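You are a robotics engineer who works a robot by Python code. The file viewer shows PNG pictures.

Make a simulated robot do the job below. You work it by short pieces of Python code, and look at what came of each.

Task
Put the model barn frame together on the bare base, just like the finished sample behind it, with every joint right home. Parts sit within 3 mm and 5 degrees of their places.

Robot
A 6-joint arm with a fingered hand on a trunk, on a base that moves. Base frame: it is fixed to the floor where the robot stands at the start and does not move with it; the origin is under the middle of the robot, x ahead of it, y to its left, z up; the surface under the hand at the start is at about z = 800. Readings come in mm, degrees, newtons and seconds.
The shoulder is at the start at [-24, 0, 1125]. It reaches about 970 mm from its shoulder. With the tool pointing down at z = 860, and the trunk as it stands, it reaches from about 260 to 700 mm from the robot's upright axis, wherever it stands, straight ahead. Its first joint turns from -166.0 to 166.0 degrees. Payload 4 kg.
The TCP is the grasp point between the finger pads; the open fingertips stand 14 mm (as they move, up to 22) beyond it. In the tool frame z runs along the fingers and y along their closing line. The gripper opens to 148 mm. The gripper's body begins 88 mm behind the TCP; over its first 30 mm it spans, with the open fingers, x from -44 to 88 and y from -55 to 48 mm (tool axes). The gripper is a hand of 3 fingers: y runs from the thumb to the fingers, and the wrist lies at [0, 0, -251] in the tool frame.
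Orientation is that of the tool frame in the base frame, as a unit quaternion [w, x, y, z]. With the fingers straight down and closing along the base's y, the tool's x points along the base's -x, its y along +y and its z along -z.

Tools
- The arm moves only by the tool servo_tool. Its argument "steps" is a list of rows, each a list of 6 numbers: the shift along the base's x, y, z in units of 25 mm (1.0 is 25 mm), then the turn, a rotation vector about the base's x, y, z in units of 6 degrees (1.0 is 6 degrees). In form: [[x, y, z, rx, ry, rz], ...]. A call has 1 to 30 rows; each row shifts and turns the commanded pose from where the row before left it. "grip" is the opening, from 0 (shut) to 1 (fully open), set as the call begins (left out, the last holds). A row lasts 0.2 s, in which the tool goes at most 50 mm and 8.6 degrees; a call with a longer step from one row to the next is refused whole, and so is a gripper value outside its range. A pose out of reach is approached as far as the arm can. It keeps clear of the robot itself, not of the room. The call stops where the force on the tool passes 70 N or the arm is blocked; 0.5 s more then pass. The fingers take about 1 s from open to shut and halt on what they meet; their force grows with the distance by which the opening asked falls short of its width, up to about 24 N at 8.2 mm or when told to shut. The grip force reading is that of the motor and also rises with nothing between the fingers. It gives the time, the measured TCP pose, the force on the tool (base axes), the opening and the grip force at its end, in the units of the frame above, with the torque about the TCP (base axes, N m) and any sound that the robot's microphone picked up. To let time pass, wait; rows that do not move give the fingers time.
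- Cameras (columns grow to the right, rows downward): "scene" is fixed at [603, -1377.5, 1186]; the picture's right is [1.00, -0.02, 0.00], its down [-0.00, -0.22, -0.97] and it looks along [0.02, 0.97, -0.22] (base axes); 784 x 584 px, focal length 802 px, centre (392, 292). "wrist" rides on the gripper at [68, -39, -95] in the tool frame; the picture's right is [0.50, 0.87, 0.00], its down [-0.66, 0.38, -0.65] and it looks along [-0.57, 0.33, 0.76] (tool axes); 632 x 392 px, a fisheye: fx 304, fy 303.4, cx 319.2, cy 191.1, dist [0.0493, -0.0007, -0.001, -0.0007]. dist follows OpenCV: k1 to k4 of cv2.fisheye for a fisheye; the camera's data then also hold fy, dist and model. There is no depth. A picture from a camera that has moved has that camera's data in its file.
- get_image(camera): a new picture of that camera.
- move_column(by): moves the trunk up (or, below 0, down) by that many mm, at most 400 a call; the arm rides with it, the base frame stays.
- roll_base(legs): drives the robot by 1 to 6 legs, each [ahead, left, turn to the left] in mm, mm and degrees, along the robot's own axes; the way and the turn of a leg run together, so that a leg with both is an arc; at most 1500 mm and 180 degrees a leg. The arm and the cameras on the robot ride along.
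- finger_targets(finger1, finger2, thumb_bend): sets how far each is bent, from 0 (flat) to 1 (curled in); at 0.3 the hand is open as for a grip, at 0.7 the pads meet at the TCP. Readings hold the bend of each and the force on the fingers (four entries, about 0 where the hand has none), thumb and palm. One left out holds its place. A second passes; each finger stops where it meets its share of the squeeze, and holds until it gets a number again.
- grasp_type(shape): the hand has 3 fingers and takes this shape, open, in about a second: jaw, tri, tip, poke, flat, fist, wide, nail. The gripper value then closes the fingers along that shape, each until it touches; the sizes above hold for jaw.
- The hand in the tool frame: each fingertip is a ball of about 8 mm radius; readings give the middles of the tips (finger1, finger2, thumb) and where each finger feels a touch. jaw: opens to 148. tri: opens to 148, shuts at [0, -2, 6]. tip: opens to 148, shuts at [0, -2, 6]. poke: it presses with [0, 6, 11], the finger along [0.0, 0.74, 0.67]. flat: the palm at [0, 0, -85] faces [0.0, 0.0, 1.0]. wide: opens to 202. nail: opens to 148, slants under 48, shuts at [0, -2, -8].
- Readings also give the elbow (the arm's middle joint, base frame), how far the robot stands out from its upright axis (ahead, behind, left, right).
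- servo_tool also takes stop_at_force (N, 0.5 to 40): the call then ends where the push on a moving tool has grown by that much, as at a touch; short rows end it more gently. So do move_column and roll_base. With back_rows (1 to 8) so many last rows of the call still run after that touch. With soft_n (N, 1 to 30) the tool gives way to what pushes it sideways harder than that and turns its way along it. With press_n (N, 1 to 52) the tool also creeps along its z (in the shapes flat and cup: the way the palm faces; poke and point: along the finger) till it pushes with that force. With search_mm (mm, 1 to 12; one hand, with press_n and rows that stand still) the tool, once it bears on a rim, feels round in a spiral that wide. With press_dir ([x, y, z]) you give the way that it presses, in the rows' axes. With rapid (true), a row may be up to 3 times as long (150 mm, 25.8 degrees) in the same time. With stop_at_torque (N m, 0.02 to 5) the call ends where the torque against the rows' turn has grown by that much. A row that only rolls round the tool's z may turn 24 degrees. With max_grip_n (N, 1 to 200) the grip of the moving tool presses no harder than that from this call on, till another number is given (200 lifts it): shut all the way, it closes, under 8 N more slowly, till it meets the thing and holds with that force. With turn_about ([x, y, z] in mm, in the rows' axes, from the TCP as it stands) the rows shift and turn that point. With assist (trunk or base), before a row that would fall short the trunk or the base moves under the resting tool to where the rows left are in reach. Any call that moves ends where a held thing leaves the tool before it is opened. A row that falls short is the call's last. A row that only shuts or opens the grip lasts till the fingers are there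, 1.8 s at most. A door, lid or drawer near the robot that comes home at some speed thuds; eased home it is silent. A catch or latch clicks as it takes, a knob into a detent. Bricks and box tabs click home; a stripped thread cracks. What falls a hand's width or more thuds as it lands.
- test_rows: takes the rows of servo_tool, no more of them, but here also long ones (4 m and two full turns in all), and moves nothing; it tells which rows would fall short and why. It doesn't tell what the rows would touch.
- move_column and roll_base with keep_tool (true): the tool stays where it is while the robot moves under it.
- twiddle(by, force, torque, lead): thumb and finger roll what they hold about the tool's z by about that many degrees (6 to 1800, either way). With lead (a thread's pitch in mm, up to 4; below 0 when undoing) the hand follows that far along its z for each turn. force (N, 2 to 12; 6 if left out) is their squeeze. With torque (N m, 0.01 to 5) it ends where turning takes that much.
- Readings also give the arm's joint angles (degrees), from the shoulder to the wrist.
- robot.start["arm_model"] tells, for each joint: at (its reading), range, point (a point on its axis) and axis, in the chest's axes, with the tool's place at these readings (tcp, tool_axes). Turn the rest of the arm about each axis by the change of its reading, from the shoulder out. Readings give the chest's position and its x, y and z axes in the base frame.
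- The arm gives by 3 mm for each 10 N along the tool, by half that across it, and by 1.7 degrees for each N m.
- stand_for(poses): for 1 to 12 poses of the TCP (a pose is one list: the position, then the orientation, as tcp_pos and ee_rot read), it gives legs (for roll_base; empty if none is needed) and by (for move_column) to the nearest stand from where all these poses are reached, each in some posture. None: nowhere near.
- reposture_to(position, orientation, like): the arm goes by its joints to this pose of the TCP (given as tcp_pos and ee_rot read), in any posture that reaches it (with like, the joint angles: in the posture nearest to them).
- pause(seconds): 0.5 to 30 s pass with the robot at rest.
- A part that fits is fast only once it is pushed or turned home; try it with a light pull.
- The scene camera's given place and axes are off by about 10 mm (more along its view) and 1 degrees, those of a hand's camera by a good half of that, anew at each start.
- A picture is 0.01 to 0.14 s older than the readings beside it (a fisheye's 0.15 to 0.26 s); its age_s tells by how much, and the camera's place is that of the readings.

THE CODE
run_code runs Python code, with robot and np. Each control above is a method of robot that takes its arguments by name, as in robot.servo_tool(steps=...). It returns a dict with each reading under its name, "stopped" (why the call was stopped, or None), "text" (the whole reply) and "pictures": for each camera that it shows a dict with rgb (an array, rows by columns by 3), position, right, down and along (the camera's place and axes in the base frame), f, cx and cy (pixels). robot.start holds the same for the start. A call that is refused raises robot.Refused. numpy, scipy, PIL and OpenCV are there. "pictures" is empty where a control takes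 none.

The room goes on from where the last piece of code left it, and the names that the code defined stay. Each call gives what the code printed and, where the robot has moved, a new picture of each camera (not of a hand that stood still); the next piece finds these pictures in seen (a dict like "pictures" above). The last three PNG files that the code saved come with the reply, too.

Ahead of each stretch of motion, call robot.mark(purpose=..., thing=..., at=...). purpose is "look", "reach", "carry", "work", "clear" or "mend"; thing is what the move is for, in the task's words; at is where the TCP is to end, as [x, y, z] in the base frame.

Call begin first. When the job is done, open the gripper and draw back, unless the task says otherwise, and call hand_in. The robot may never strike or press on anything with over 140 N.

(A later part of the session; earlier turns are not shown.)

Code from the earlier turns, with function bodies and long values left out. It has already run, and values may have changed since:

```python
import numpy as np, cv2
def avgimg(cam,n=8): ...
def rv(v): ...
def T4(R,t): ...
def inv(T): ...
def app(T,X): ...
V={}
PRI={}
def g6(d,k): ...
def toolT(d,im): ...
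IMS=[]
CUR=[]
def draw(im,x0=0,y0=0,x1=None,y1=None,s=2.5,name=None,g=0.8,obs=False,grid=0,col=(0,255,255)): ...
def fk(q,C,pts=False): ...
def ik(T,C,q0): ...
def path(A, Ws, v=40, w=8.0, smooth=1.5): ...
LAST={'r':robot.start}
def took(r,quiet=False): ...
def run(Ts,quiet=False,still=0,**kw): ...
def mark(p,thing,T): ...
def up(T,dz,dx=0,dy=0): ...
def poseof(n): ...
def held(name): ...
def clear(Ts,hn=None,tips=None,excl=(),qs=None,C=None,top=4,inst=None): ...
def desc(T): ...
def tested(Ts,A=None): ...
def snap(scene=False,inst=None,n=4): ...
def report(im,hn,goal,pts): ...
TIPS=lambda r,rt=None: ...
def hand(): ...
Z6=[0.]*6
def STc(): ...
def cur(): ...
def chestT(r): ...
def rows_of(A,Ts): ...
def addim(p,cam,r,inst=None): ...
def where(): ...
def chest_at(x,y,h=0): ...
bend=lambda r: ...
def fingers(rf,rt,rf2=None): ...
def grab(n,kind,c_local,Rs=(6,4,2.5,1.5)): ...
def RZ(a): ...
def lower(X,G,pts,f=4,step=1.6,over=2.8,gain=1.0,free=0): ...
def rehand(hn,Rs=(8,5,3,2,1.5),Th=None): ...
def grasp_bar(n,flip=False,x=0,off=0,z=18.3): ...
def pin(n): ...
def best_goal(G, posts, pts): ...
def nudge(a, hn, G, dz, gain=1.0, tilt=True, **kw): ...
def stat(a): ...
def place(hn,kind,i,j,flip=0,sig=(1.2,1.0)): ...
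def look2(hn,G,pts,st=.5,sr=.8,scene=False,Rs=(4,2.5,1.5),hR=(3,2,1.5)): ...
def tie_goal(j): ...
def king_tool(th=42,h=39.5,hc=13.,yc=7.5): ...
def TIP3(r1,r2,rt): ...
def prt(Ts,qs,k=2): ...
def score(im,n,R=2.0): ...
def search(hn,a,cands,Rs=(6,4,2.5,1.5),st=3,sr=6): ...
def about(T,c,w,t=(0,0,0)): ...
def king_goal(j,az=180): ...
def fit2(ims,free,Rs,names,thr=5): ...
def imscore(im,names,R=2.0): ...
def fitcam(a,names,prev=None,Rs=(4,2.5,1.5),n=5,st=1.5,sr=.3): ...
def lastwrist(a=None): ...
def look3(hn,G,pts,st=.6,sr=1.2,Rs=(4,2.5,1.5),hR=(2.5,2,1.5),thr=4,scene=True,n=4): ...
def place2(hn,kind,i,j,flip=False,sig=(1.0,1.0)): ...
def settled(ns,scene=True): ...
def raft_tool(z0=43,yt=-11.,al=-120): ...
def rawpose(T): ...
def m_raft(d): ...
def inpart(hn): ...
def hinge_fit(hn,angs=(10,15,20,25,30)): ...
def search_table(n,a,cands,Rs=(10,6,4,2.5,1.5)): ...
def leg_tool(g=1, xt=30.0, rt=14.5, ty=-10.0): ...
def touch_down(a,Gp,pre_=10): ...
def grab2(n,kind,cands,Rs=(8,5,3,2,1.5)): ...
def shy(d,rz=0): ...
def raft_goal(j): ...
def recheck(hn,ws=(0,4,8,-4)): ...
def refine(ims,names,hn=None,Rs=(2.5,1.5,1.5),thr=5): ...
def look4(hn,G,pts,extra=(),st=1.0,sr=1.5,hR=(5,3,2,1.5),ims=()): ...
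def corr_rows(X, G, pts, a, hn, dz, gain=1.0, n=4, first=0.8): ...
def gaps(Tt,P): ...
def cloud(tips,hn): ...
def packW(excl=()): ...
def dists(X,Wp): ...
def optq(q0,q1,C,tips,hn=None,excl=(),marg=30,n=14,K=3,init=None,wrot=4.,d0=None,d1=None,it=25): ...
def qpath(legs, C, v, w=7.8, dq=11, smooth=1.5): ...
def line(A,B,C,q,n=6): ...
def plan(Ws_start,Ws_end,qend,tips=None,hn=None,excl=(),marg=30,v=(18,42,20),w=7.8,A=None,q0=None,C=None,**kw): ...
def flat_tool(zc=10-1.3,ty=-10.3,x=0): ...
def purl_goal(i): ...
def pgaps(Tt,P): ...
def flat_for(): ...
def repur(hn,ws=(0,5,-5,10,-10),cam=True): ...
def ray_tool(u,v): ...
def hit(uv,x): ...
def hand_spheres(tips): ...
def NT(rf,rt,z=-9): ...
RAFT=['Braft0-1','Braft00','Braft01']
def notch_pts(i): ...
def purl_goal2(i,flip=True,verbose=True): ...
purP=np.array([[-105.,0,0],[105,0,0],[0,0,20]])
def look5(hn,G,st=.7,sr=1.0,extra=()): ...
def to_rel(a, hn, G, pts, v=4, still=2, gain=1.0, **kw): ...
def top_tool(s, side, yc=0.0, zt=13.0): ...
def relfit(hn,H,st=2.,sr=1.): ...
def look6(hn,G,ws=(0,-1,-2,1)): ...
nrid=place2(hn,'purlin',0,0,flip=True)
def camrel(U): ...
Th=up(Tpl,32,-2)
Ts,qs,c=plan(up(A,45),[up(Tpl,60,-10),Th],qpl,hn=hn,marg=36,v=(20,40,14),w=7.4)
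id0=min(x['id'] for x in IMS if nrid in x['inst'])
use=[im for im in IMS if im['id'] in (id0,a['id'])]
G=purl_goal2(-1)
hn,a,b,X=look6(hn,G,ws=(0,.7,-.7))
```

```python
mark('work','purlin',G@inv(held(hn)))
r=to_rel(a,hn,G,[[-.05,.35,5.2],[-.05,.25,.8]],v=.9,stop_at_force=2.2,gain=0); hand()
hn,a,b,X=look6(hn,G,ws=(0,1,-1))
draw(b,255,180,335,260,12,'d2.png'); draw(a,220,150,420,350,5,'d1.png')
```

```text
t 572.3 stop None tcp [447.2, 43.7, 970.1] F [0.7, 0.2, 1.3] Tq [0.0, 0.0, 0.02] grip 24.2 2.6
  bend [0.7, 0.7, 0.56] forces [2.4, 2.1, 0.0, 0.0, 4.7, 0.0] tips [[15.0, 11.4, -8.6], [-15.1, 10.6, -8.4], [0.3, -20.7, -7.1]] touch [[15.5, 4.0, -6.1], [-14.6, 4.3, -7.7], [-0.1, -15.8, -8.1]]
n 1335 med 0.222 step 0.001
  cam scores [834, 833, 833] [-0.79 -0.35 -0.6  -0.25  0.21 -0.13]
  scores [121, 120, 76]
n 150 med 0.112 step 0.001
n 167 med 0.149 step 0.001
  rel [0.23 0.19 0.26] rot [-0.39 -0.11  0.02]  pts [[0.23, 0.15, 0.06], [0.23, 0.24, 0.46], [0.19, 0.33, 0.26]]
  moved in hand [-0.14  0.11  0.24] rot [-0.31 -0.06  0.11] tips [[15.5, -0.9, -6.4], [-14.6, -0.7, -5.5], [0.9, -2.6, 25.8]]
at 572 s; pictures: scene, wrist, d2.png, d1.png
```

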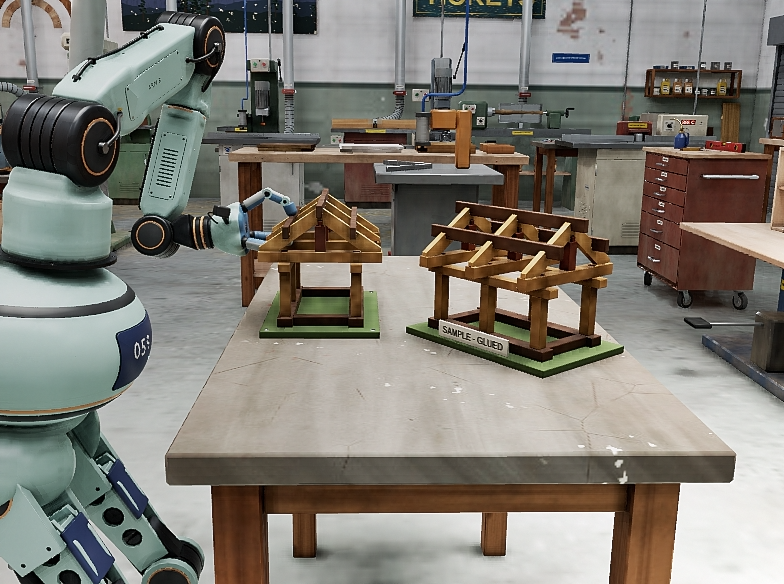

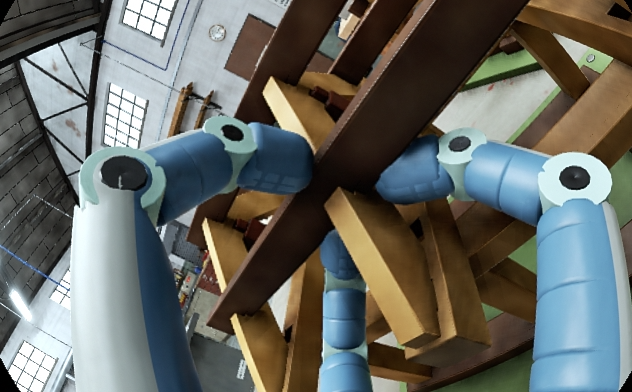

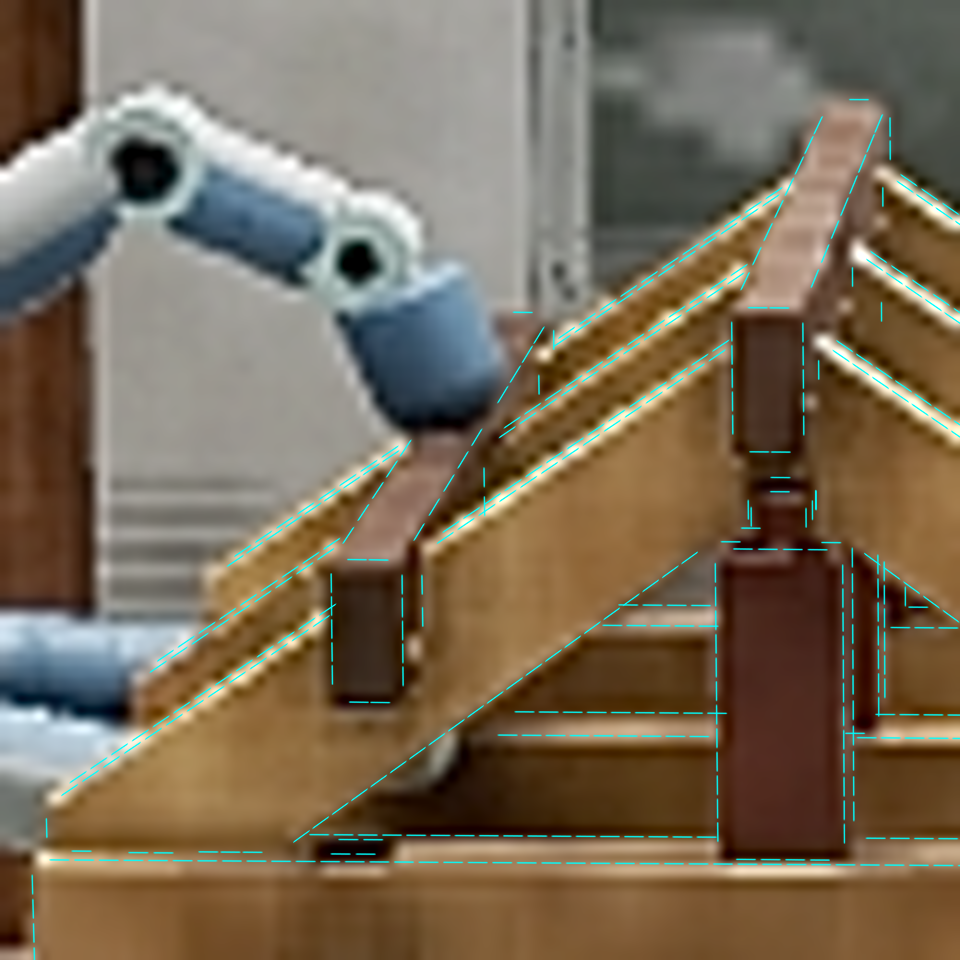

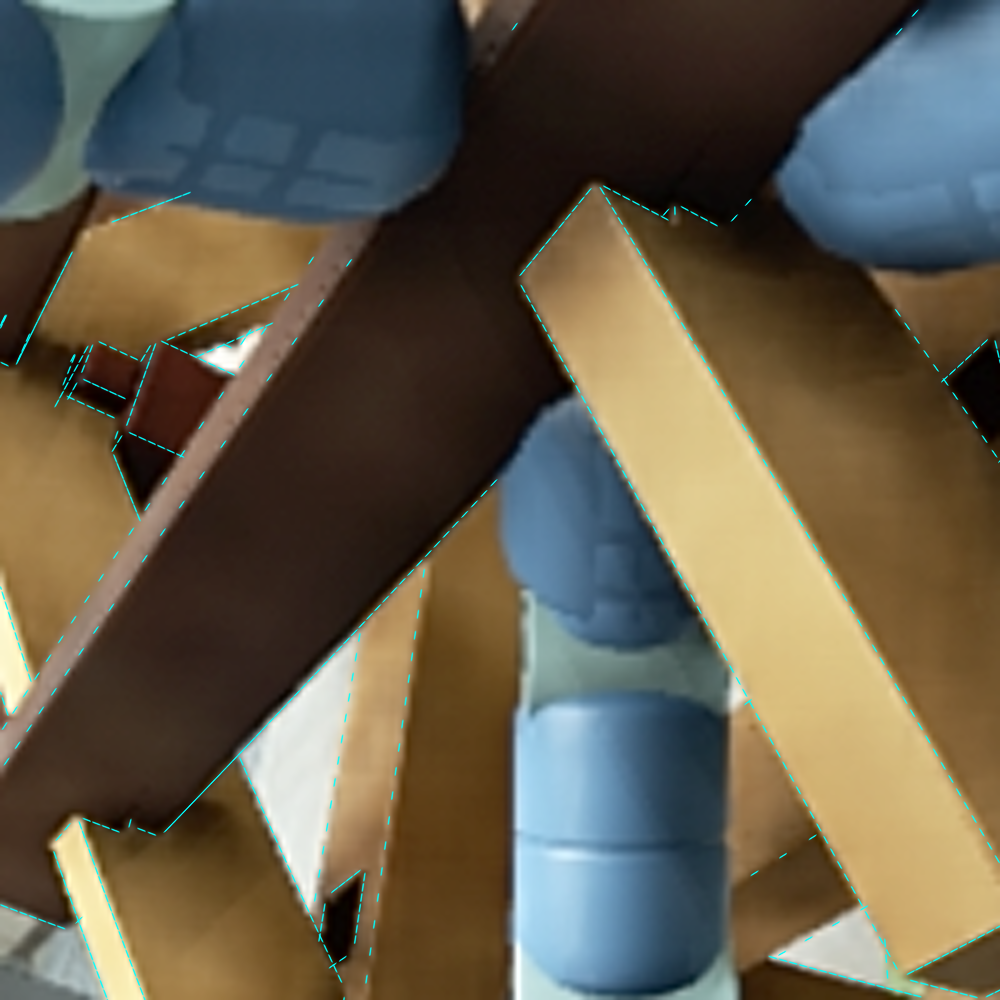

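```python
mark('clear','purlin',up(toolT(V,a),60,-100))
r=took(robot.servo_tool(steps=[Z6]*4,grip=44/148,max_grip_n=200)); hand()
pv=a; nnear=place2(hn,'purlin',-1,0,flip=True); a,b=snap(True); fitcam(a,[m for m in CUR if m!=nnear],pv,n=3); refine([a,b],[nnear])
Pn=poseof(nnear); print(desc(inv(G)@Pn), app(inv(G)@Pn,[[-105,0,0],[105,0,0]]).round(2).tolist()); pgaps(toolT(V,a),Pn)
print(CUR)
A=cur(); C=chestT(LAST['r']); q=np.array(LAST['r']['joint angles'],float)
for W in ([up(A,-.5,-28),up(A,45,-60)],[up(A,-.5,-28),up(A,30,-75,-25)],[up(A,-.5,-28),up(A,60,-70,-60)]):
    Ts=path(A,W,v=14,w=5,smooth=1.5); qq=q; Q=[]
    for T in Ts: qq,e=ik(T,C,qq); Q.append(qq)
    print(np.round(Q[-1]),round(e,2)); clear(Ts[-1:],tips=TIPS(82,82)); clear(Ts[2:]); tested(Ts)
```

```text
t 573.8 stop None tcp [447.3, 43.6, 970.0] F [-0.5, -0.6, -0.7] Tq [0.01, -0.02, 0.01] grip 43.0 0.1
  bend [0.62, 0.62, 0.51] forces [0.1, 0.0, 0.0, 0.0, 0.0, 0.0] tips [[26.7, 14.4, -7.8], [-26.0, 15.0, -8.2], [0.1, -29.6, -7.8]] touch None
n 1500 med 0.216 step 0.001
  cam scores [938, 937, 935] [-0.63 -0.31 -0.59 -0.25  0.2  -0.14]
n 4103 med 0.173 step 0.02
n 4102 med 0.174 step 0.017
   Bpurlin-10 [-0.23 -0.03  0.35  0.29  0.11 -0.05] [0.17, 0.2, 0.08, 0.64, 0.05, 0.06]
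[0.46 0.   0.32] rot [-0.29 -0.11  0.03] [[-104.54, -0.06, 0.12], [105.46, 0.07, 0.53]]
  tips [[27.0, 0.3, -9.8], [-25.7, 0.1, -10.2], [0.6, -4.2, 34.1]] gaps [1.8 2.2] 6.1
['base', 'smp', 'Spost-1-1', 'Spost-10', 'Spost-11', 'Spost1-1', 'Spost10', 'Spost11', 'Splate-10', 'Splate10', 'Stie0-1', 'Stie00', 'Stie01', 'Sking0-1', 'Sking00', 'Sking01', 'Sraft0-1', 'Sraft00', 'Sraft01', 'Spurlin-10', 'Spurlin00', 'Spurlin10', 'Bpost1-1', 'Bpost11', 'Bpost10', 'Bpost-1-1', 'Bpost-10', 'Bpost-11', 'Bplate-10', 'Bplate10', 'Btie0-1', 'Btie00', 'Btie01', 'Bking0-1', 'Bking00', 'Bking01', 'Bpurlin00', 'Bpurlin-10', 'Bpurlin10', 'Braft01', 'Braft00', 'Braft0-1']
[-89.  51.   0. 143. -89. 104.  14.] 0.0
  clear: Braft01-f22 26.4 @0, Braft0-1-f12 26.6 @0, Bpurlin-10-f12 27.9 @0, Btie0-1-f12 32.9 @0
  clear: Braft00-f22 11.3 @0, Btie00-f22 13.4 @0, Bpurlin-10-f12 13.8 @0, Bplate-10-f11 17.5 @0
  test: every row is in reach
[-92.  55.   0. 146. -85. 103.  21.] 0.0
  clear: Braft0-1-f12 11.5 @0, Btie0-1-f12 12.5 @0, Btie00-f22 33.4 @0, Braft00-f22 37.3 @0
  clear: Braft00-f22 7.7 @1, Btie00-f22 12.1 @0, Bpurlin-10-f12 16.2 @0, Bplate-10-f11 18.6 @0
  test: would fall short: row 5, 6, 7, 8 (row 5: the arm would meet the robot's body; short by 11.0 mm and 0.0 degrees; no clear posture reaches the last pose from here; it does with the base -100.0 mm ahead and 0.0 to the left; it does with the tool turned by [1.0, -11.0, -11.0] degrees about the base axes; with assist the robot looks for a place from which the rows are in reach)
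[-91.  53.   0. 147. -80. 104.  22.] 21.34
  clear: Braft00-f22 32.0 @0, Braft0-1-f12 35.7 @0, Bpurlin-10-f12 39.9 @0, Btie00-f22 41.2 @0
  clear: Braft00-f22 4.3 @1, Btie00-f22 11.8 @0, Bpurlin-10-f12 13.7 @0, Bplate-10-f11 16.9 @0
  test: would fall short: row 6, 7, 8, 9, 10, 11 (row 6: the arm would meet the robot's body; short by 13.0 mm and 0.0 degrees; no clear posture reaches the last pose from here; it does with the base -71.0 mm ahead and -71.0 to the left; it does with the tool turned by [2.0, 0.0, -15.0] degrees about the base axes; with assist the robot looks for a place from which the rows are in reach)
at 574 s; pictures: scene, wrist
```

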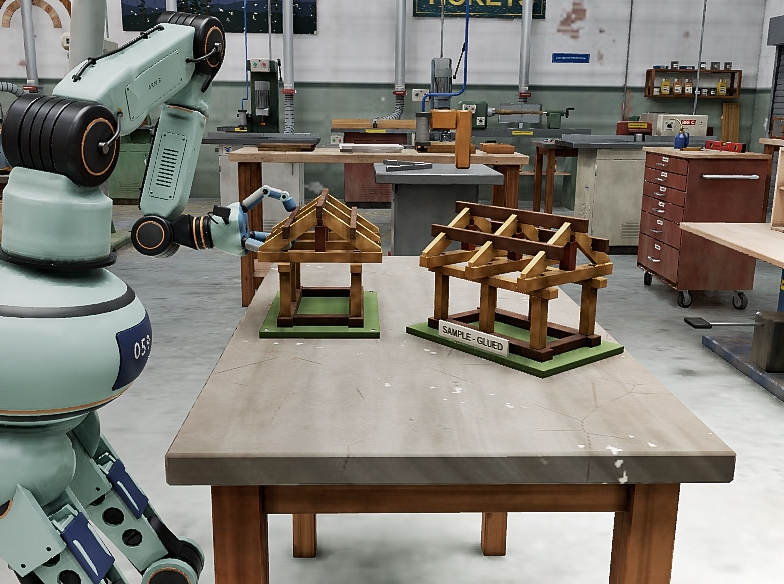

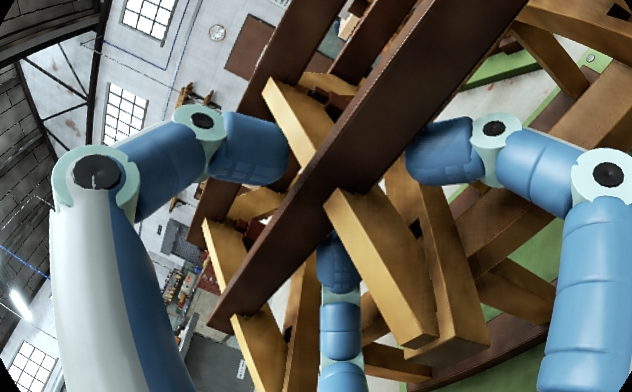

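```python
L0=line(A,up(A,-.5,-27),C,q); L1=line(up(A,-.5,-27),up(A,45,-45),C,L0[-1]); print(L1[-1].round())
cb=np.array([495,47,930.]); res=[]
for j1 in (-68,-60,-52):
 for j2 in (20,26,32):
  for j4 in (120,130,140):
   for j5 in (-70,-55,-40):
    for j6 in (80,90,100):
     qq=np.array([j1,j2,0,j4,j5,j6,30.]); 
     if (j1+86.3)+1.05*(j2-43)<3: continue
     T=fk(qq,C); pc=app(inv(T),[cb])[0]-np.array([68,-39,-95]); ang=np.degrees(np.arccos(pc@np.array([-.57,.33,.76])/np.linalg.norm(pc)))
     S=cloud(TIPS(82,82),None); X=np.c_[app(T,S[:,:3]),S[:,3]]; d=dists(X[None],packW(())).min()
     if d>85: res.append((ang+.25*np.abs(qq-L1[-1]).sum()*.5,ang,d,qq,T[:3,3]))
res.sort(key=lambda t:t[0])
for x in res[:6]: print(round(x[1]),round(x[2]),x[3],x[4].round())
qe=res[0][3]; L2=optq(L1[-1],qe,C,NT(31,31),None,(),40); Ts,qs=qpath([L0,L1,L2],C,(11,20,40))
clear(Ts[2:],qs=qs[2:],C=C,top=5); clear(Ts[9:],tips=TIPS(82,82),qs=qs[9:],C=C,top=5); tested(Ts); print(np.array([t[:3,3] for t in Ts]).round().astype(int).tolist())
```

```text
[-85.  50.   0. 143. -93. 105.  14.]
65 95 [-68.  32.   0. 140. -40. 100.  30.] [ 339. -175. 1077.]
71 85 [-60.  26.   0. 140. -40.  90.  30.] [ 348. -195. 1046.]
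76 94 [-60.  32.   0. 140. -40. 100.  30.] [ 345. -202. 1077.]
76 111 [-60.  26.   0. 140. -40. 100.  30.] [ 348. -201. 1090.]
84 91 [-52.  20.   0. 140. -55. 100.  30.] [ 415. -220. 1110.]
82 94 [-52.  20.   0. 140. -40.  90.  30.] [ 356. -221. 1059.]
  cost 5764 ends 32.1 94.6
  rows 17 min [ -89.   32.    0.  139. -101.  100.   15.] max [-68.  58.   0. 143. -40. 107.  30.] end [-68.  32.   0. 140. -40. 100.  30.]
  clear: Bpurlin-10-f12 10.7 @0, Braft00-f22 11.3 @0, Btie00-f22 12.5 @0, Bplate-10-f11 14.5 @0, Bpost-10-f22 23.9 @0
  clear: Bpurlin-10-f22 30.0 @0, Braft00-f22 42.6 @0, Braft0-1-f22 53.3 @2, Bpurlin00-f22 59.6 @1, Btie0-1-f12 63.5 @0
  test: every row is in reach
[[444, 44, 970], [434, 44, 970], [424, 44, 971], [416, 44, 981], [409, 44, 999], [401, 39, 1014], [390, 19, 1025], [381, -4, 1033], [376, -26, 1039], [374, -47, 1044], [371, -67, 1049], [366, -88, 1055], [360, -109, 1061], [353, -129, 1066], [347, -150, 1071], [342, -168, 1076], [339, -175, 1077]]
at 574 s; pictures: scene, wrist
```

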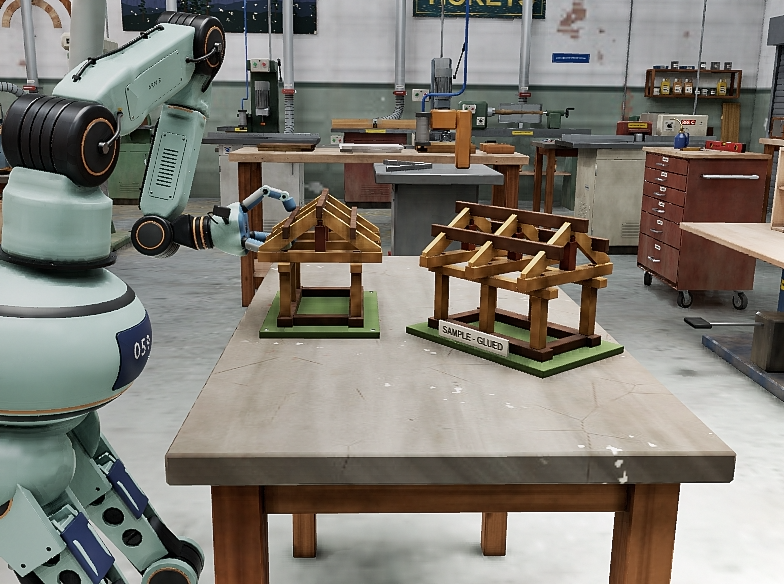

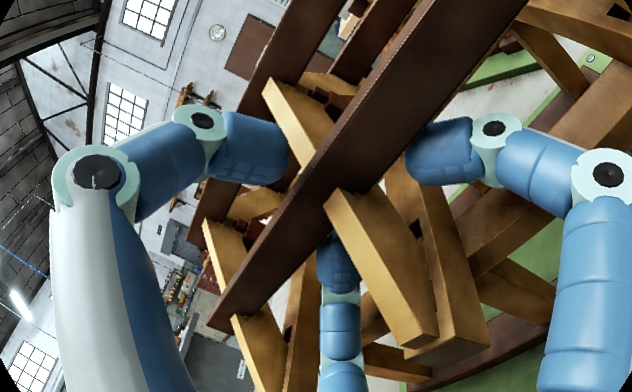

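```python
res=[]; S=cloud(TIPS(82,82),None); Wp=packW(())
for j1 in (-80,-72,-64):
 for j2 in (24,32,40):
  if (j1+86.3)+1.05*(j2-43)<2: continue
  for j4 in (95,105,115,125):
   for j5 in (-85,-65,-45):
    for j6 in (70,85,100):
     for j7 in (0,20,40):
      qq=np.array([j1,j2,0,j4,j5,j6,j7],float)
      T=fk(qq,C); pc=app(inv(T),[cb])[0]-np.array([68,-39,-95]); ang=np.degrees(np.arccos(pc@np.array([-.57,.33,.76])/np.linalg.norm(pc)))
      if ang>45: continue
      X=np.c_[app(T,S[:,:3]),S[:,3]]; d=dists(X[None],Wp).min()
      if d>80: res.append((ang+.15*np.abs(qq-L1[-1]).sum(),ang,d,qq,T[:3,3],T[:3,2]))
res.sort(key=lambda t:t[0])
for x in res[:8]: print(round(x[1]),round(x[2]),x[3],x[4].round(),x[5].round(2))
```

```text
code313:10: RuntimeWarning: invalid value encountered in arccos
  T=fk(qq,C); pc=app(inv(T),[cb])[0]-np.array([68,-39,-95]); ang=np.degrees(np.arccos(pc@np.array([-.57,.33,.76])/np.linalg.norm(pc)))
at 574 s; pictures: none, as the robot has not moved
```

```python
al=np.array([-.57,.33,.76]); al/=np.linalg.norm(al); out=[]
for x,y,z in ((380,40,1090),(360,40,1100),(370,70,1110),(390,40,1120),(350,80,1090),(340,60,1070)):
  for pitch in (25,45,65):
   for yaw in (0,-20,20):
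    T=T4(rv([0,0,yaw])@rv([0,pitch,0])@A[:3,:3],[x,y,z]); qq,e=ik(T,C,L1[-1])
    if e>.5: continue
    pc=app(inv(T),[cb])[0]-np.array([68,-39,-95]); ang=np.degrees(np.arccos(pc@al/np.linalg.norm(pc))); X=np.c_[app(T,S[:,:3]),S[:,3]]; d=dists(X[None],Wp).min()
    g=(qq[0]+86.3)+1.05*(qq[1]-43)
    out.append((round(ang),round(d),round(g),(x,y,z,pitch,yaw),qq.round().astype(int).tolist()))
for o in sorted(out):
    if o[2]>-3 and o[1]>65: print(o)
```

```text
at 574 s; pictures: none, as the robot has not moved
```

```python
for o in sorted(out,key=lambda o:-o[1])[:25]: print(o)
```

```text
(22, 109, -51, (390, 40, 1120, 45, 0), [-85, -7, 0, 142, -71, 64, -50])
(28, 108, -48, (370, 70, 1110, 45, 0), [-89, -1, 0, 139, -70, 65, -46])
(31, 106, -47, (350, 80, 1090, 45, 0), [-92, 4, 0, 139, -69, 66, -41])
(24, 103, -53, (360, 40, 1100, 45, 0), [-91, -4, 0, 144, -70, 65, -43])
(30, 102, -39, (350, 80, 1090, 25, 0), [-98, 17, 0, 142, -80, 82, -21])
(29, 102, -48, (340, 60, 1070, 45, 0), [-94, 4, 0, 143, -70, 65, -35])
(29, 101, -42, (370, 70, 1110, 25, 0), [-95, 11, 0, 143, -82, 81, -25])
(21, 99, -38, (370, 70, 1110, 45, -20), [-88, 8, 0, 127, -58, 77, -40])
(38, 99, -46, (370, 70, 1110, 65, 20), [-73, -13, 0, 137, -48, 42, -94])
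(16, 99, -40, (390, 40, 1120, 45, -20), [-84, 3, 0, 131, -60, 75, -42])
(20, 99, -38, (390, 40, 1120, 65, -20), [-74, -5, 0, 127, -44, 64, -63])
(26, 99, -39, (340, 60, 1070, 25, 0), [-100, 19, 0, 145, -79, 81, -15])
(16, 98, -42, (360, 40, 1100, 45, -20), [-89, 5, 0, 133, -58, 76, -36])
(32, 97, -45, (390, 40, 1120, 65, 20), [-67, -18, 0, 139, -45, 41, -104])
(23, 97, -37, (350, 80, 1090, 45, -20), [-90, 12, 0, 127, -57, 76, -36])
(26, 96, -44, (390, 40, 1120, 65, 0), [-73, -12, 0, 134, -47, 53, -80])
(43, 93, -47, (350, 80, 1090, 65, 20), [-78, -10, 0, 139, -52, 42, -86])
(20, 93, -38, (340, 60, 1070, 45, -20), [-91, 12, 0, 132, -57, 74, -31])
(22, 92, -47, (380, 40, 1090, 45, 0), [-86, -2, 0, 145, -74, 62, -42])
(42, 91, -49, (340, 60, 1070, 65, 20), [-78, -11, 0, 144, -56, 40, -80])
(22, 90, -42, (360, 40, 1100, 65, -20), [-79, -4, 0, 131, -44, 63, -56])
(33, 90, -44, (370, 70, 1110, 65, 0), [-78, -7, 0, 132, -48, 55, -74])
(20, 90, -33, (390, 40, 1120, 25, -20), [-89, 15, 0, 134, -70, 89, -26])
(26, 89, -37, (370, 70, 1110, 65, -20), [-78, 0, 0, 125, -43, 65, -59])
(21, 88, -30, (370, 70, 1110, 25, -20), [-92, 20, 0, 129, -67, 90, -26])
at 574 s; pictures: none, as the robot has not moved
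```

```python
good=[]
for (x,y,z,pitch,yaw) in ((370,70,1110,25,-20),(390,40,1120,25,-20),(380,40,1090,45,-20),(400,60,1120,25,-35),(400,40,1110,10,-25),(420,90,1130,45,-45),(430,100,1140,65,-50)):
    T=T4(rv([0,0,yaw])@rv([0,pitch,0])@A[:3,:3],[x,y,z]); Ts=path(A,[up(A,-.5,-28),up(A,45,-45),T],v=22,w=6,smooth=1.5); qq,e=ik(T,C,L1[-1])
    X=np.c_[app(T,S[:,:3]),S[:,3]]; print((x,y,z,pitch,yaw),qq.round(),round(dists(X[None],Wp).min()))
    t=robot.test_rows(steps=rows_of(A,Ts))['text'].split('\n')[0]; print('   ',t[:110])
```

```text
(370, 70, 1110, 25, -20) [-92.  20.   0. 129. -67.  90. -26.] 88
    would fall short: row 6, 7, 8, 9, 10, 11 (row 6: the arm would meet the robot's body; short by 10.0 mm and 3.0
(390, 40, 1120, 25, -20) [-89.  15.   0. 134. -70.  89. -26.] 90
    would fall short: row 6, 7, 8, 9, 10, 11 (row 6: the arm would meet the robot's body; short by 11.0 mm and 3.0
(380, 40, 1090, 45, -20) [-85.   6.   0. 134. -61.  73. -37.] 78
    would fall short: row 6, 7, 8, 9, 10, 11, 12, 13, 14 (row 6: the arm would meet the robot's body; short by 4.0
(400, 60, 1120, 25, -35) [-84.  23.   0. 119. -61.  96. -28.] 62
    would fall short: row 7, 8, 9, 10, 11, 12, 13 (row 7: the arm would meet the robot's body; short by 14.0 mm an
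(400, 40, 1110, 10, -25) [-87.  28.   0. 131. -72. 100. -17.] 66
    would fall short: row 6, 7, 8, 9, 10 (row 6: the arm would meet the robot's body; short by 6.0 mm and 2.0 degr
(420, 90, 1130, 45, -45) [-77.  19.   0. 105. -49.  90. -40.] 53
    would fall short: row 6, 7, 8, 9, 10, 11, 12, 13, 14, 15, 16 (row 6: the arm would meet the robot's body; shor
(430, 100, 1140, 65, -50) [-69.  13.   0. 101. -35.  81. -49.] 67
    would fall short: row 6, 7, 8, 9, 10, 11, 12, 13, 14, 15, 16, 17, 18, 19 (row 6: the arm would meet the robot'
at 574 s; pictures: scene, wrist
```

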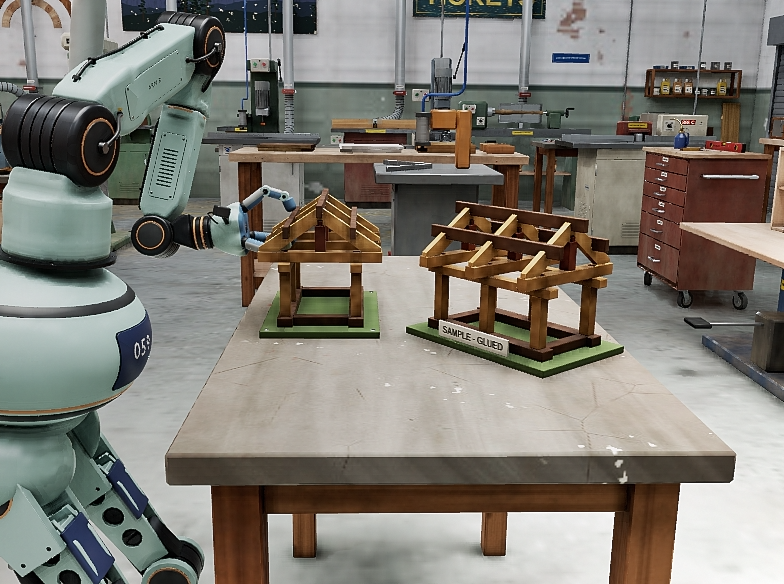

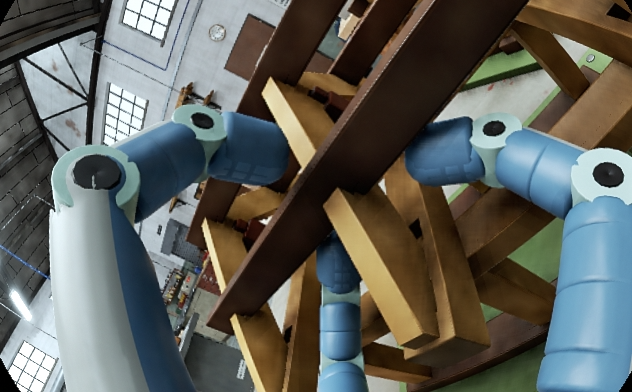

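```python
L0=line(A,up(A,-.7,-27),C,q); L1=line(up(A,-.7,-27),up(A,45,-48),C,L0[-1])
Ts,qs=qpath([L0,L1],C,(10,20)); c=clear(Ts[2:],qs=qs[2:],C=C,top=4); ok=tested(Ts)
if ok and c>8:
    mark('clear','purlin',Ts[-1])
    r=run(Ts,still=2); hand()
    pv=a; a,b=snap(True); fitcam(a,list(CUR),pv,n=3)
    draw(b,245,175,405,345,6,'d2.png'); draw(a,100,0,632,392,2,'d1.png')
```

```text
rows 7 min [ -86.   50.    0.  139. -101.  104.   14.] max [-76.  58.   0. 143. -92. 108.  18.] end [-86.  50.   0. 143. -92. 104.  14.]
  clear: Bpurlin-10-f12 9.6 @0, Braft00-f22 11.2 @0, Btie00-f22 11.7 @0, Bplate-10-f11 12.7 @0
  test: every row is in reach
t 575.6 stop None tcp [399.0, 44.5, 1015.7] F [0.3, 0.2, 0.5] Tq [0.0, 0.0, -0.01] grip 43.0 0.1
  bend [0.62, 0.62, 0.51] forces [0.1, 0.0, 0.0, 0.0, 0.1, 0.1] tips [[26.7, 14.4, -7.8], [-26.0, 15.0, -8.2], [0.1, -29.6, -7.8]] touch None
n 1880 med 0.248 step 0.0
  cam scores [1190, 1190, 1190] [-0.98 -0.07 -0.23 -0.29  0.16 -0.08]
at 576 s; pictures: scene, wrist, d2.png, d1.png
```

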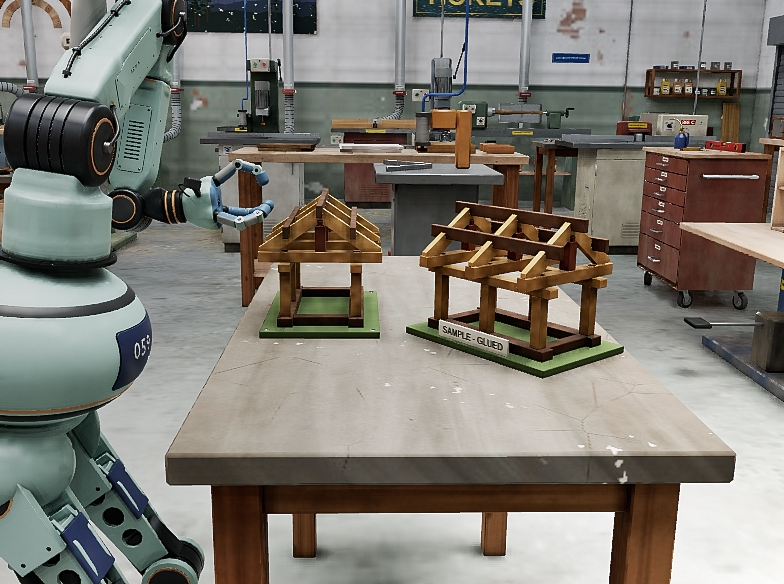

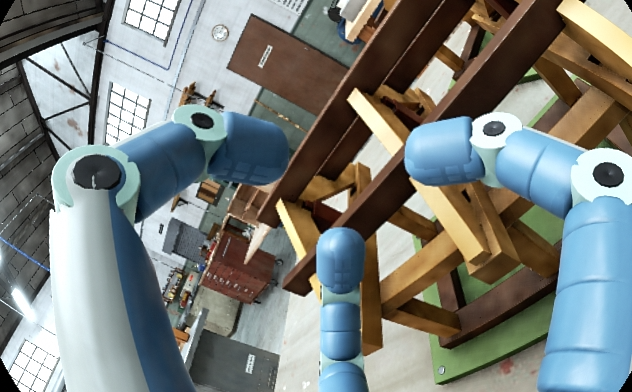

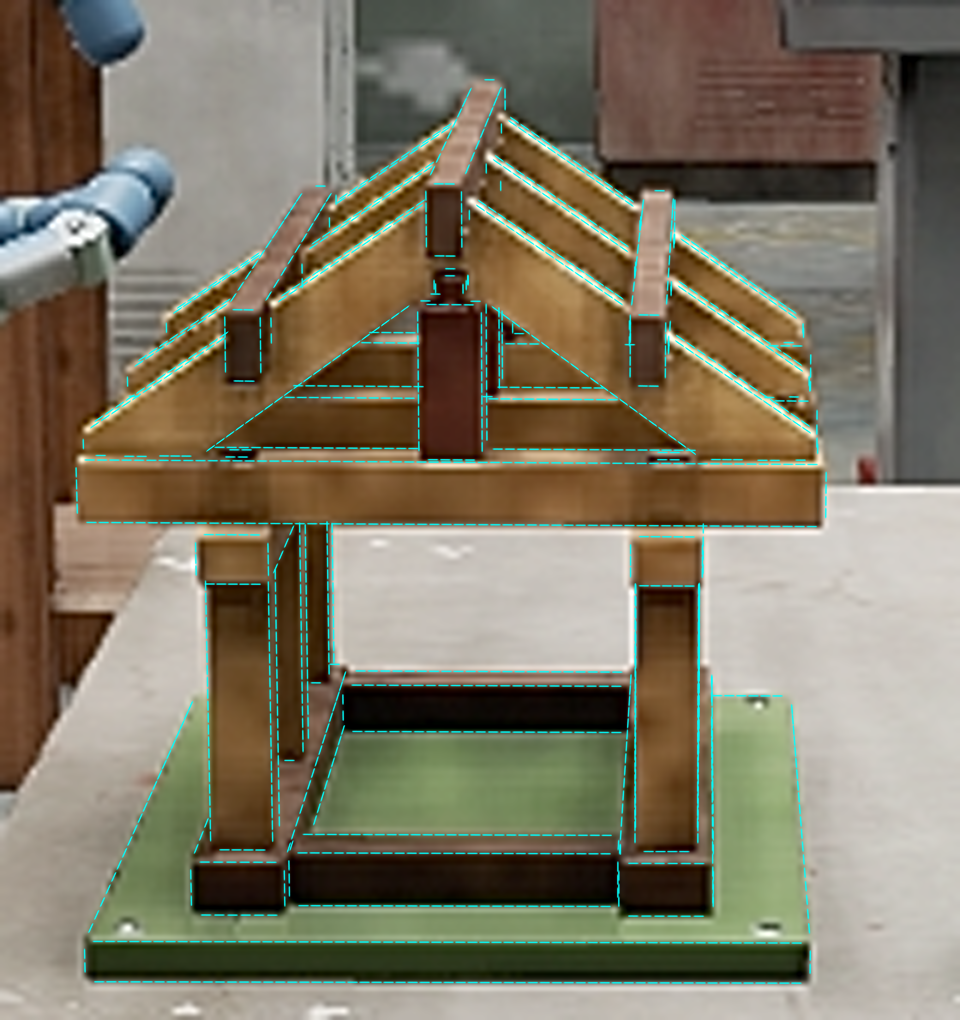

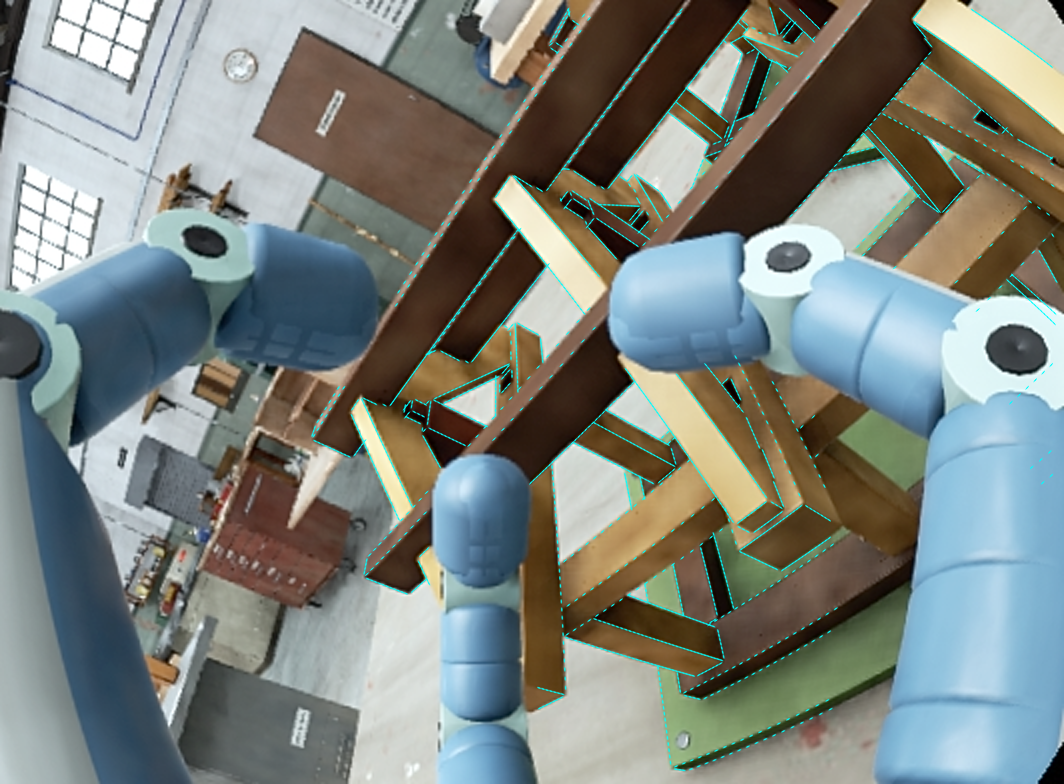

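```python
Bs=[m for m in CUR if m.startswith('B')]; print(len(Bs))
idn=min(x['id'] for x in IMS if x['id']>331 and nnear in x['inst']); use=[im for im in IMS if im['id'] in (idn,a['id'])]; print([(im['id'],im['cam']) for im in use])
for m in Bs:
    g=g6(V,m)
    for i,s in enumerate((1,1,1,.7,.7,.7)): PRI[f'{m}.{i}']=(g[i],s)
refine(use,Bs,Rs=(3,2,1.5))
draw(b,400,190,635,385,4.5,'d2.png')
```

```text
20
[(339, 'wrist'), (339, 'scene'), (341, 'wrist'), (341, 'scene')]
n 8528 med 0.151 step 0.102
   Bpost1-1 [-0.46  0.45 -1.1  -0.05  0.36  0.04] [0.22, 0.13, 0.23, 0.21, 0.23, 0.36]
   Bpost11 [ 0.35  0.16 -1.16 -0.11  0.07  0.09] [0.23, 0.27, 0.46, 0.46, 0.54, 0.58]
   Bpost10 [ 0.35  0.02  0.2  -0.12  0.    0.01] [0.39, 0.27, 0.46, 0.67, 0.54, 0.59]
   Bpost-1-1 [ 0.46  0.34 -0.01 -0.06 -0.07 -0.5 ] [0.33, 0.47, 1.0, 0.53, 0.38, 0.69]
   Bpost-10 [ 0.26  0.22 -0.   -0.1  -0.16  0.14] [0.49, 0.5, 1.0, 0.49, 0.53, 0.69]
   Bpost-11 [ 0.4   0.23 -0.32 -0.14 -0.25  0.22] [0.25, 0.41, 0.51, 0.52, 0.36, 0.55]
   Bplate-10 [ 1.64 -0.3  -0.31  0.16  0.01 -0.06] [0.83, 0.33, 0.35, 0.62, 0.18, 0.16]
   Bplate10 [ 0.96  0.   -0.3  -0.07 -0.03  0.  ] [0.89, 0.48, 0.33, 0.64, 0.18, 0.24]
   Btie0-1 [-0.4   0.2  -0.57 -0.07  0.04  0.1 ] [0.15, 0.13, 0.11, 0.27, 0.07, 0.06]
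   Btie00 [ 0.22  0.5  -0.93  0.72 -0.08 -0.02] [0.1, 0.14, 0.12, 0.23, 0.07, 0.05]
   Btie01 [ 0.22  0.45 -0.89 -0.23 -0.03 -0.07] [0.19, 0.28, 0.16, 0.4, 0.08, 0.13]
   Bking0-1 [ 0.18  0.4  -0.57 -0.19  0.35 -0.56] [0.27, 0.3, 0.22, 0.61, 0.49, 0.66]
   Bking00 [ 0.16  0.23 -0.58 -0.25 -0.18  0.51] [0.78, 0.34, 0.29, 0.4, 0.63, 0.6]
   Bking01 [ 0.67  0.92  0.01 -0.02  0.18 -0.98] [0.61, 0.51, 0.38, 0.53, 0.54, 0.67]
   Bpurlin00 [ 0.3   0.13 -0.5  -0.18  0.02 -0.03] [0.19, 0.14, 0.07, 0.46, 0.05, 0.05]
   Bpurlin-10 [-0.59  0.41 -0.35 -0.02  0.06 -0.05] [0.21, 0.14, 0.09, 0.47, 0.04, 0.04]
   Bpurlin10 [-0.15  0.16 -0.49  0.5   0.07 -0.01] [0.19, 0.19, 0.08, 0.56, 0.05, 0.07]
   Braft01 [ 0.18  0.41 -0.68  0.24 -0.19 -0.22] [0.13, 0.24, 0.1, 0.25, 0.07, 0.1]
   Braft00 [-0.    0.07 -0.65 -0.08 -0.1   0.02] [0.08, 0.14, 0.08, 0.09, 0.06, 0.04]
   Braft0-1 [-0.58  0.02 -0.16 -0.79 -0.16  0.1 ] [0.11, 0.18, 0.1, 0.33, 0.09, 0.11]
at 576 s; pictures: d2.png
```

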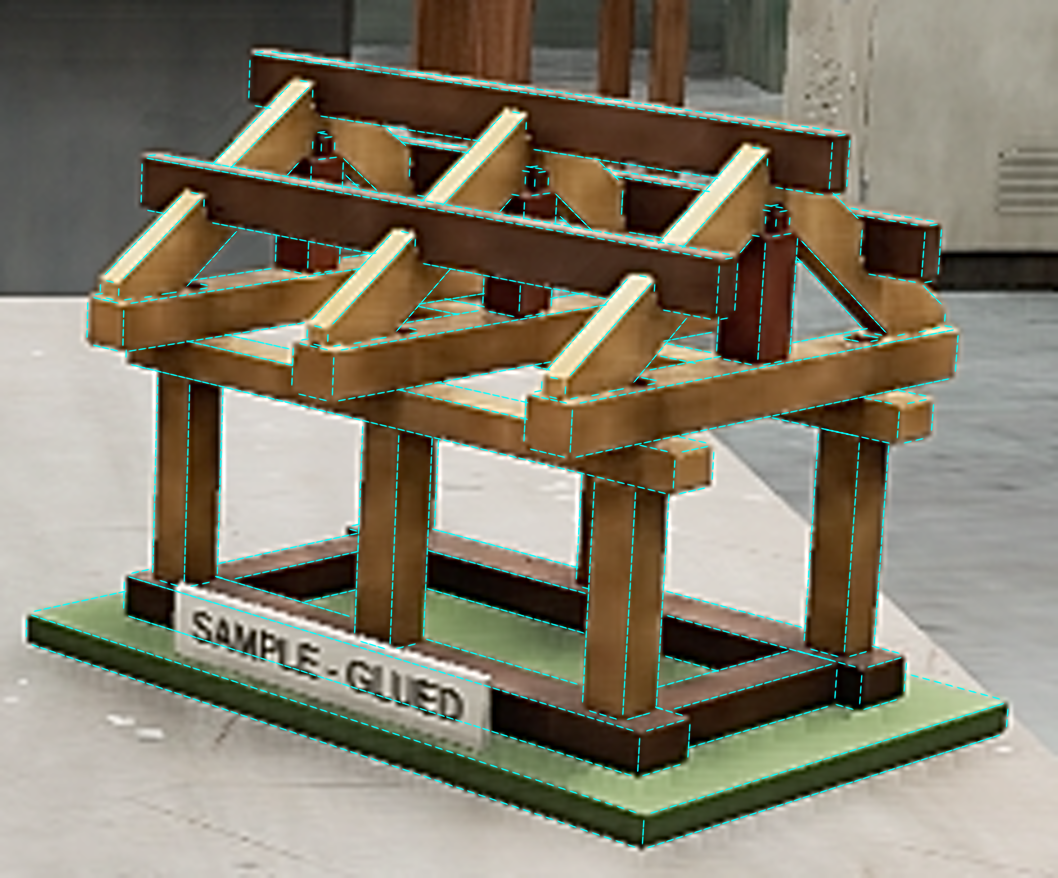

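```python
A=cur(); C=chestT(LAST['r']); q=np.array(LAST['r']['joint angles'],float); qe=np.array([-62,28,0,140,-40,100,30.])
L2=optq(q,qe,C,TIPS(82,82),None,(),45); Ts,qs=qpath([L2],C,(36,))
c=clear(Ts,tips=TIPS(82,82),qs=qs,C=C,top=4); c2=clear(Ts,tips=TIPS(50,50),qs=qs,C=C,top=4); ok=tested(Ts); print(np.array([t[:3,3] for t in Ts]).round().astype(int).tolist())
if ok and min(c,c2)>14:
    mark('clear','barn frame',Ts[-1])
    r=run(Ts,still=2,grip=1.); hand()
    b=addim(avgimg('scene',3),'scene',LAST['r'],None); draw(b,245,175,405,345,6,'d2.png')
```

```text
cost 6982 ends 14.7 108.8
  rows 13 min [-90.  28.   0. 139. -89. 100.  15.] max [-62.  50.   0. 143. -40. 105.  30.] end [-62.  28.   0. 140. -40. 100.  30.]
  clear: Bpurlin-10-f22 16.9 @0, Braft0-1-f12 21.8 @0, Braft01-f22 33.8 @0, Btie0-1-f12 34.8 @0
  clear: Bpurlin-10-f22 23.3 @0, Braft00-f22 38.8 @0, Braft0-1-f11 45.3 @0, Btie0-1-f11 50.5 @0
  test: every row is in reach
[[395, 36, 1022], [382, 15, 1035], [373, -8, 1046], [368, -29, 1053], [367, -49, 1058], [368, -69, 1061], [367, -89, 1064], [364, -109, 1068], [359, -130, 1073], [355, -150, 1077], [351, -170, 1081], [347, -188, 1084], [346, -194, 1085]]
t 578.7 stop None tcp [345.4, -194.5, 1085.4] F [-0.4, -0.9, -0.1] Tq [0.01, 0.03, 0.0] grip 145.9 0.0
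  bend [0.3, 0.3, 0.31] forces [0.0, 0.1, 0.1, 0.1, 0.0, 0.0] tips [[71.7, 40.6, 6.2], [-70.2, 41.4, 6.0], [-0.5, -82.1, 6.4]] touch None
at 579 s; pictures: scene, wrist, d2.png
```

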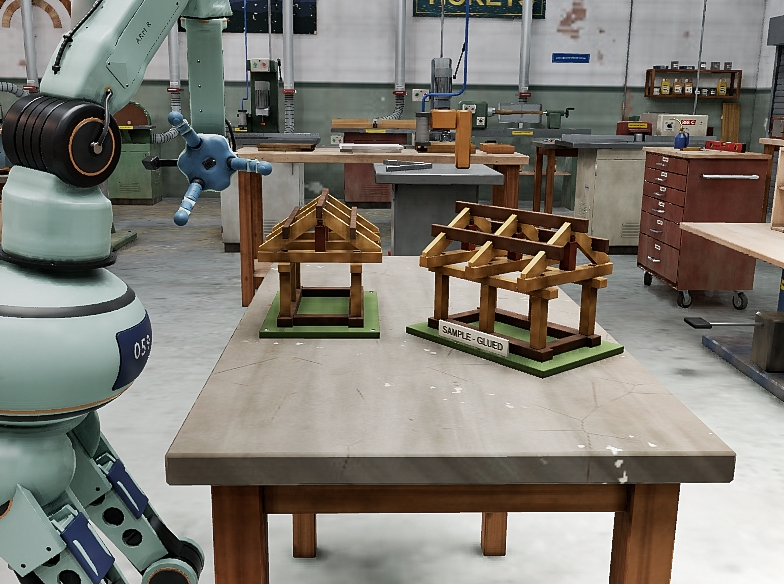

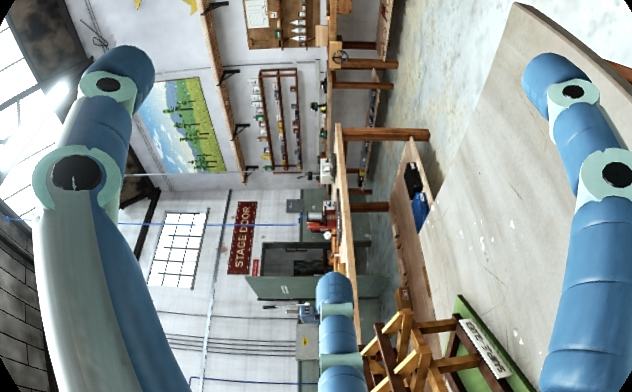

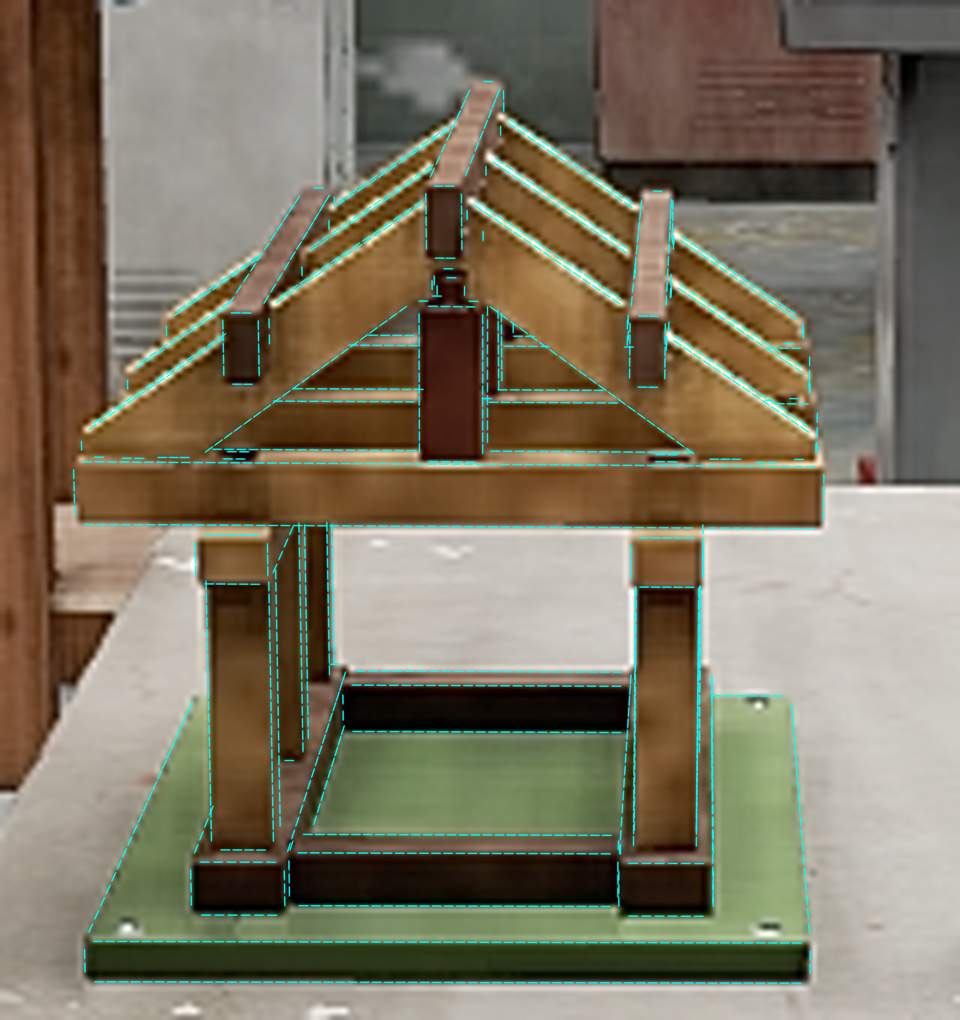

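Request:
hand_in()

```text
Handed in.
```

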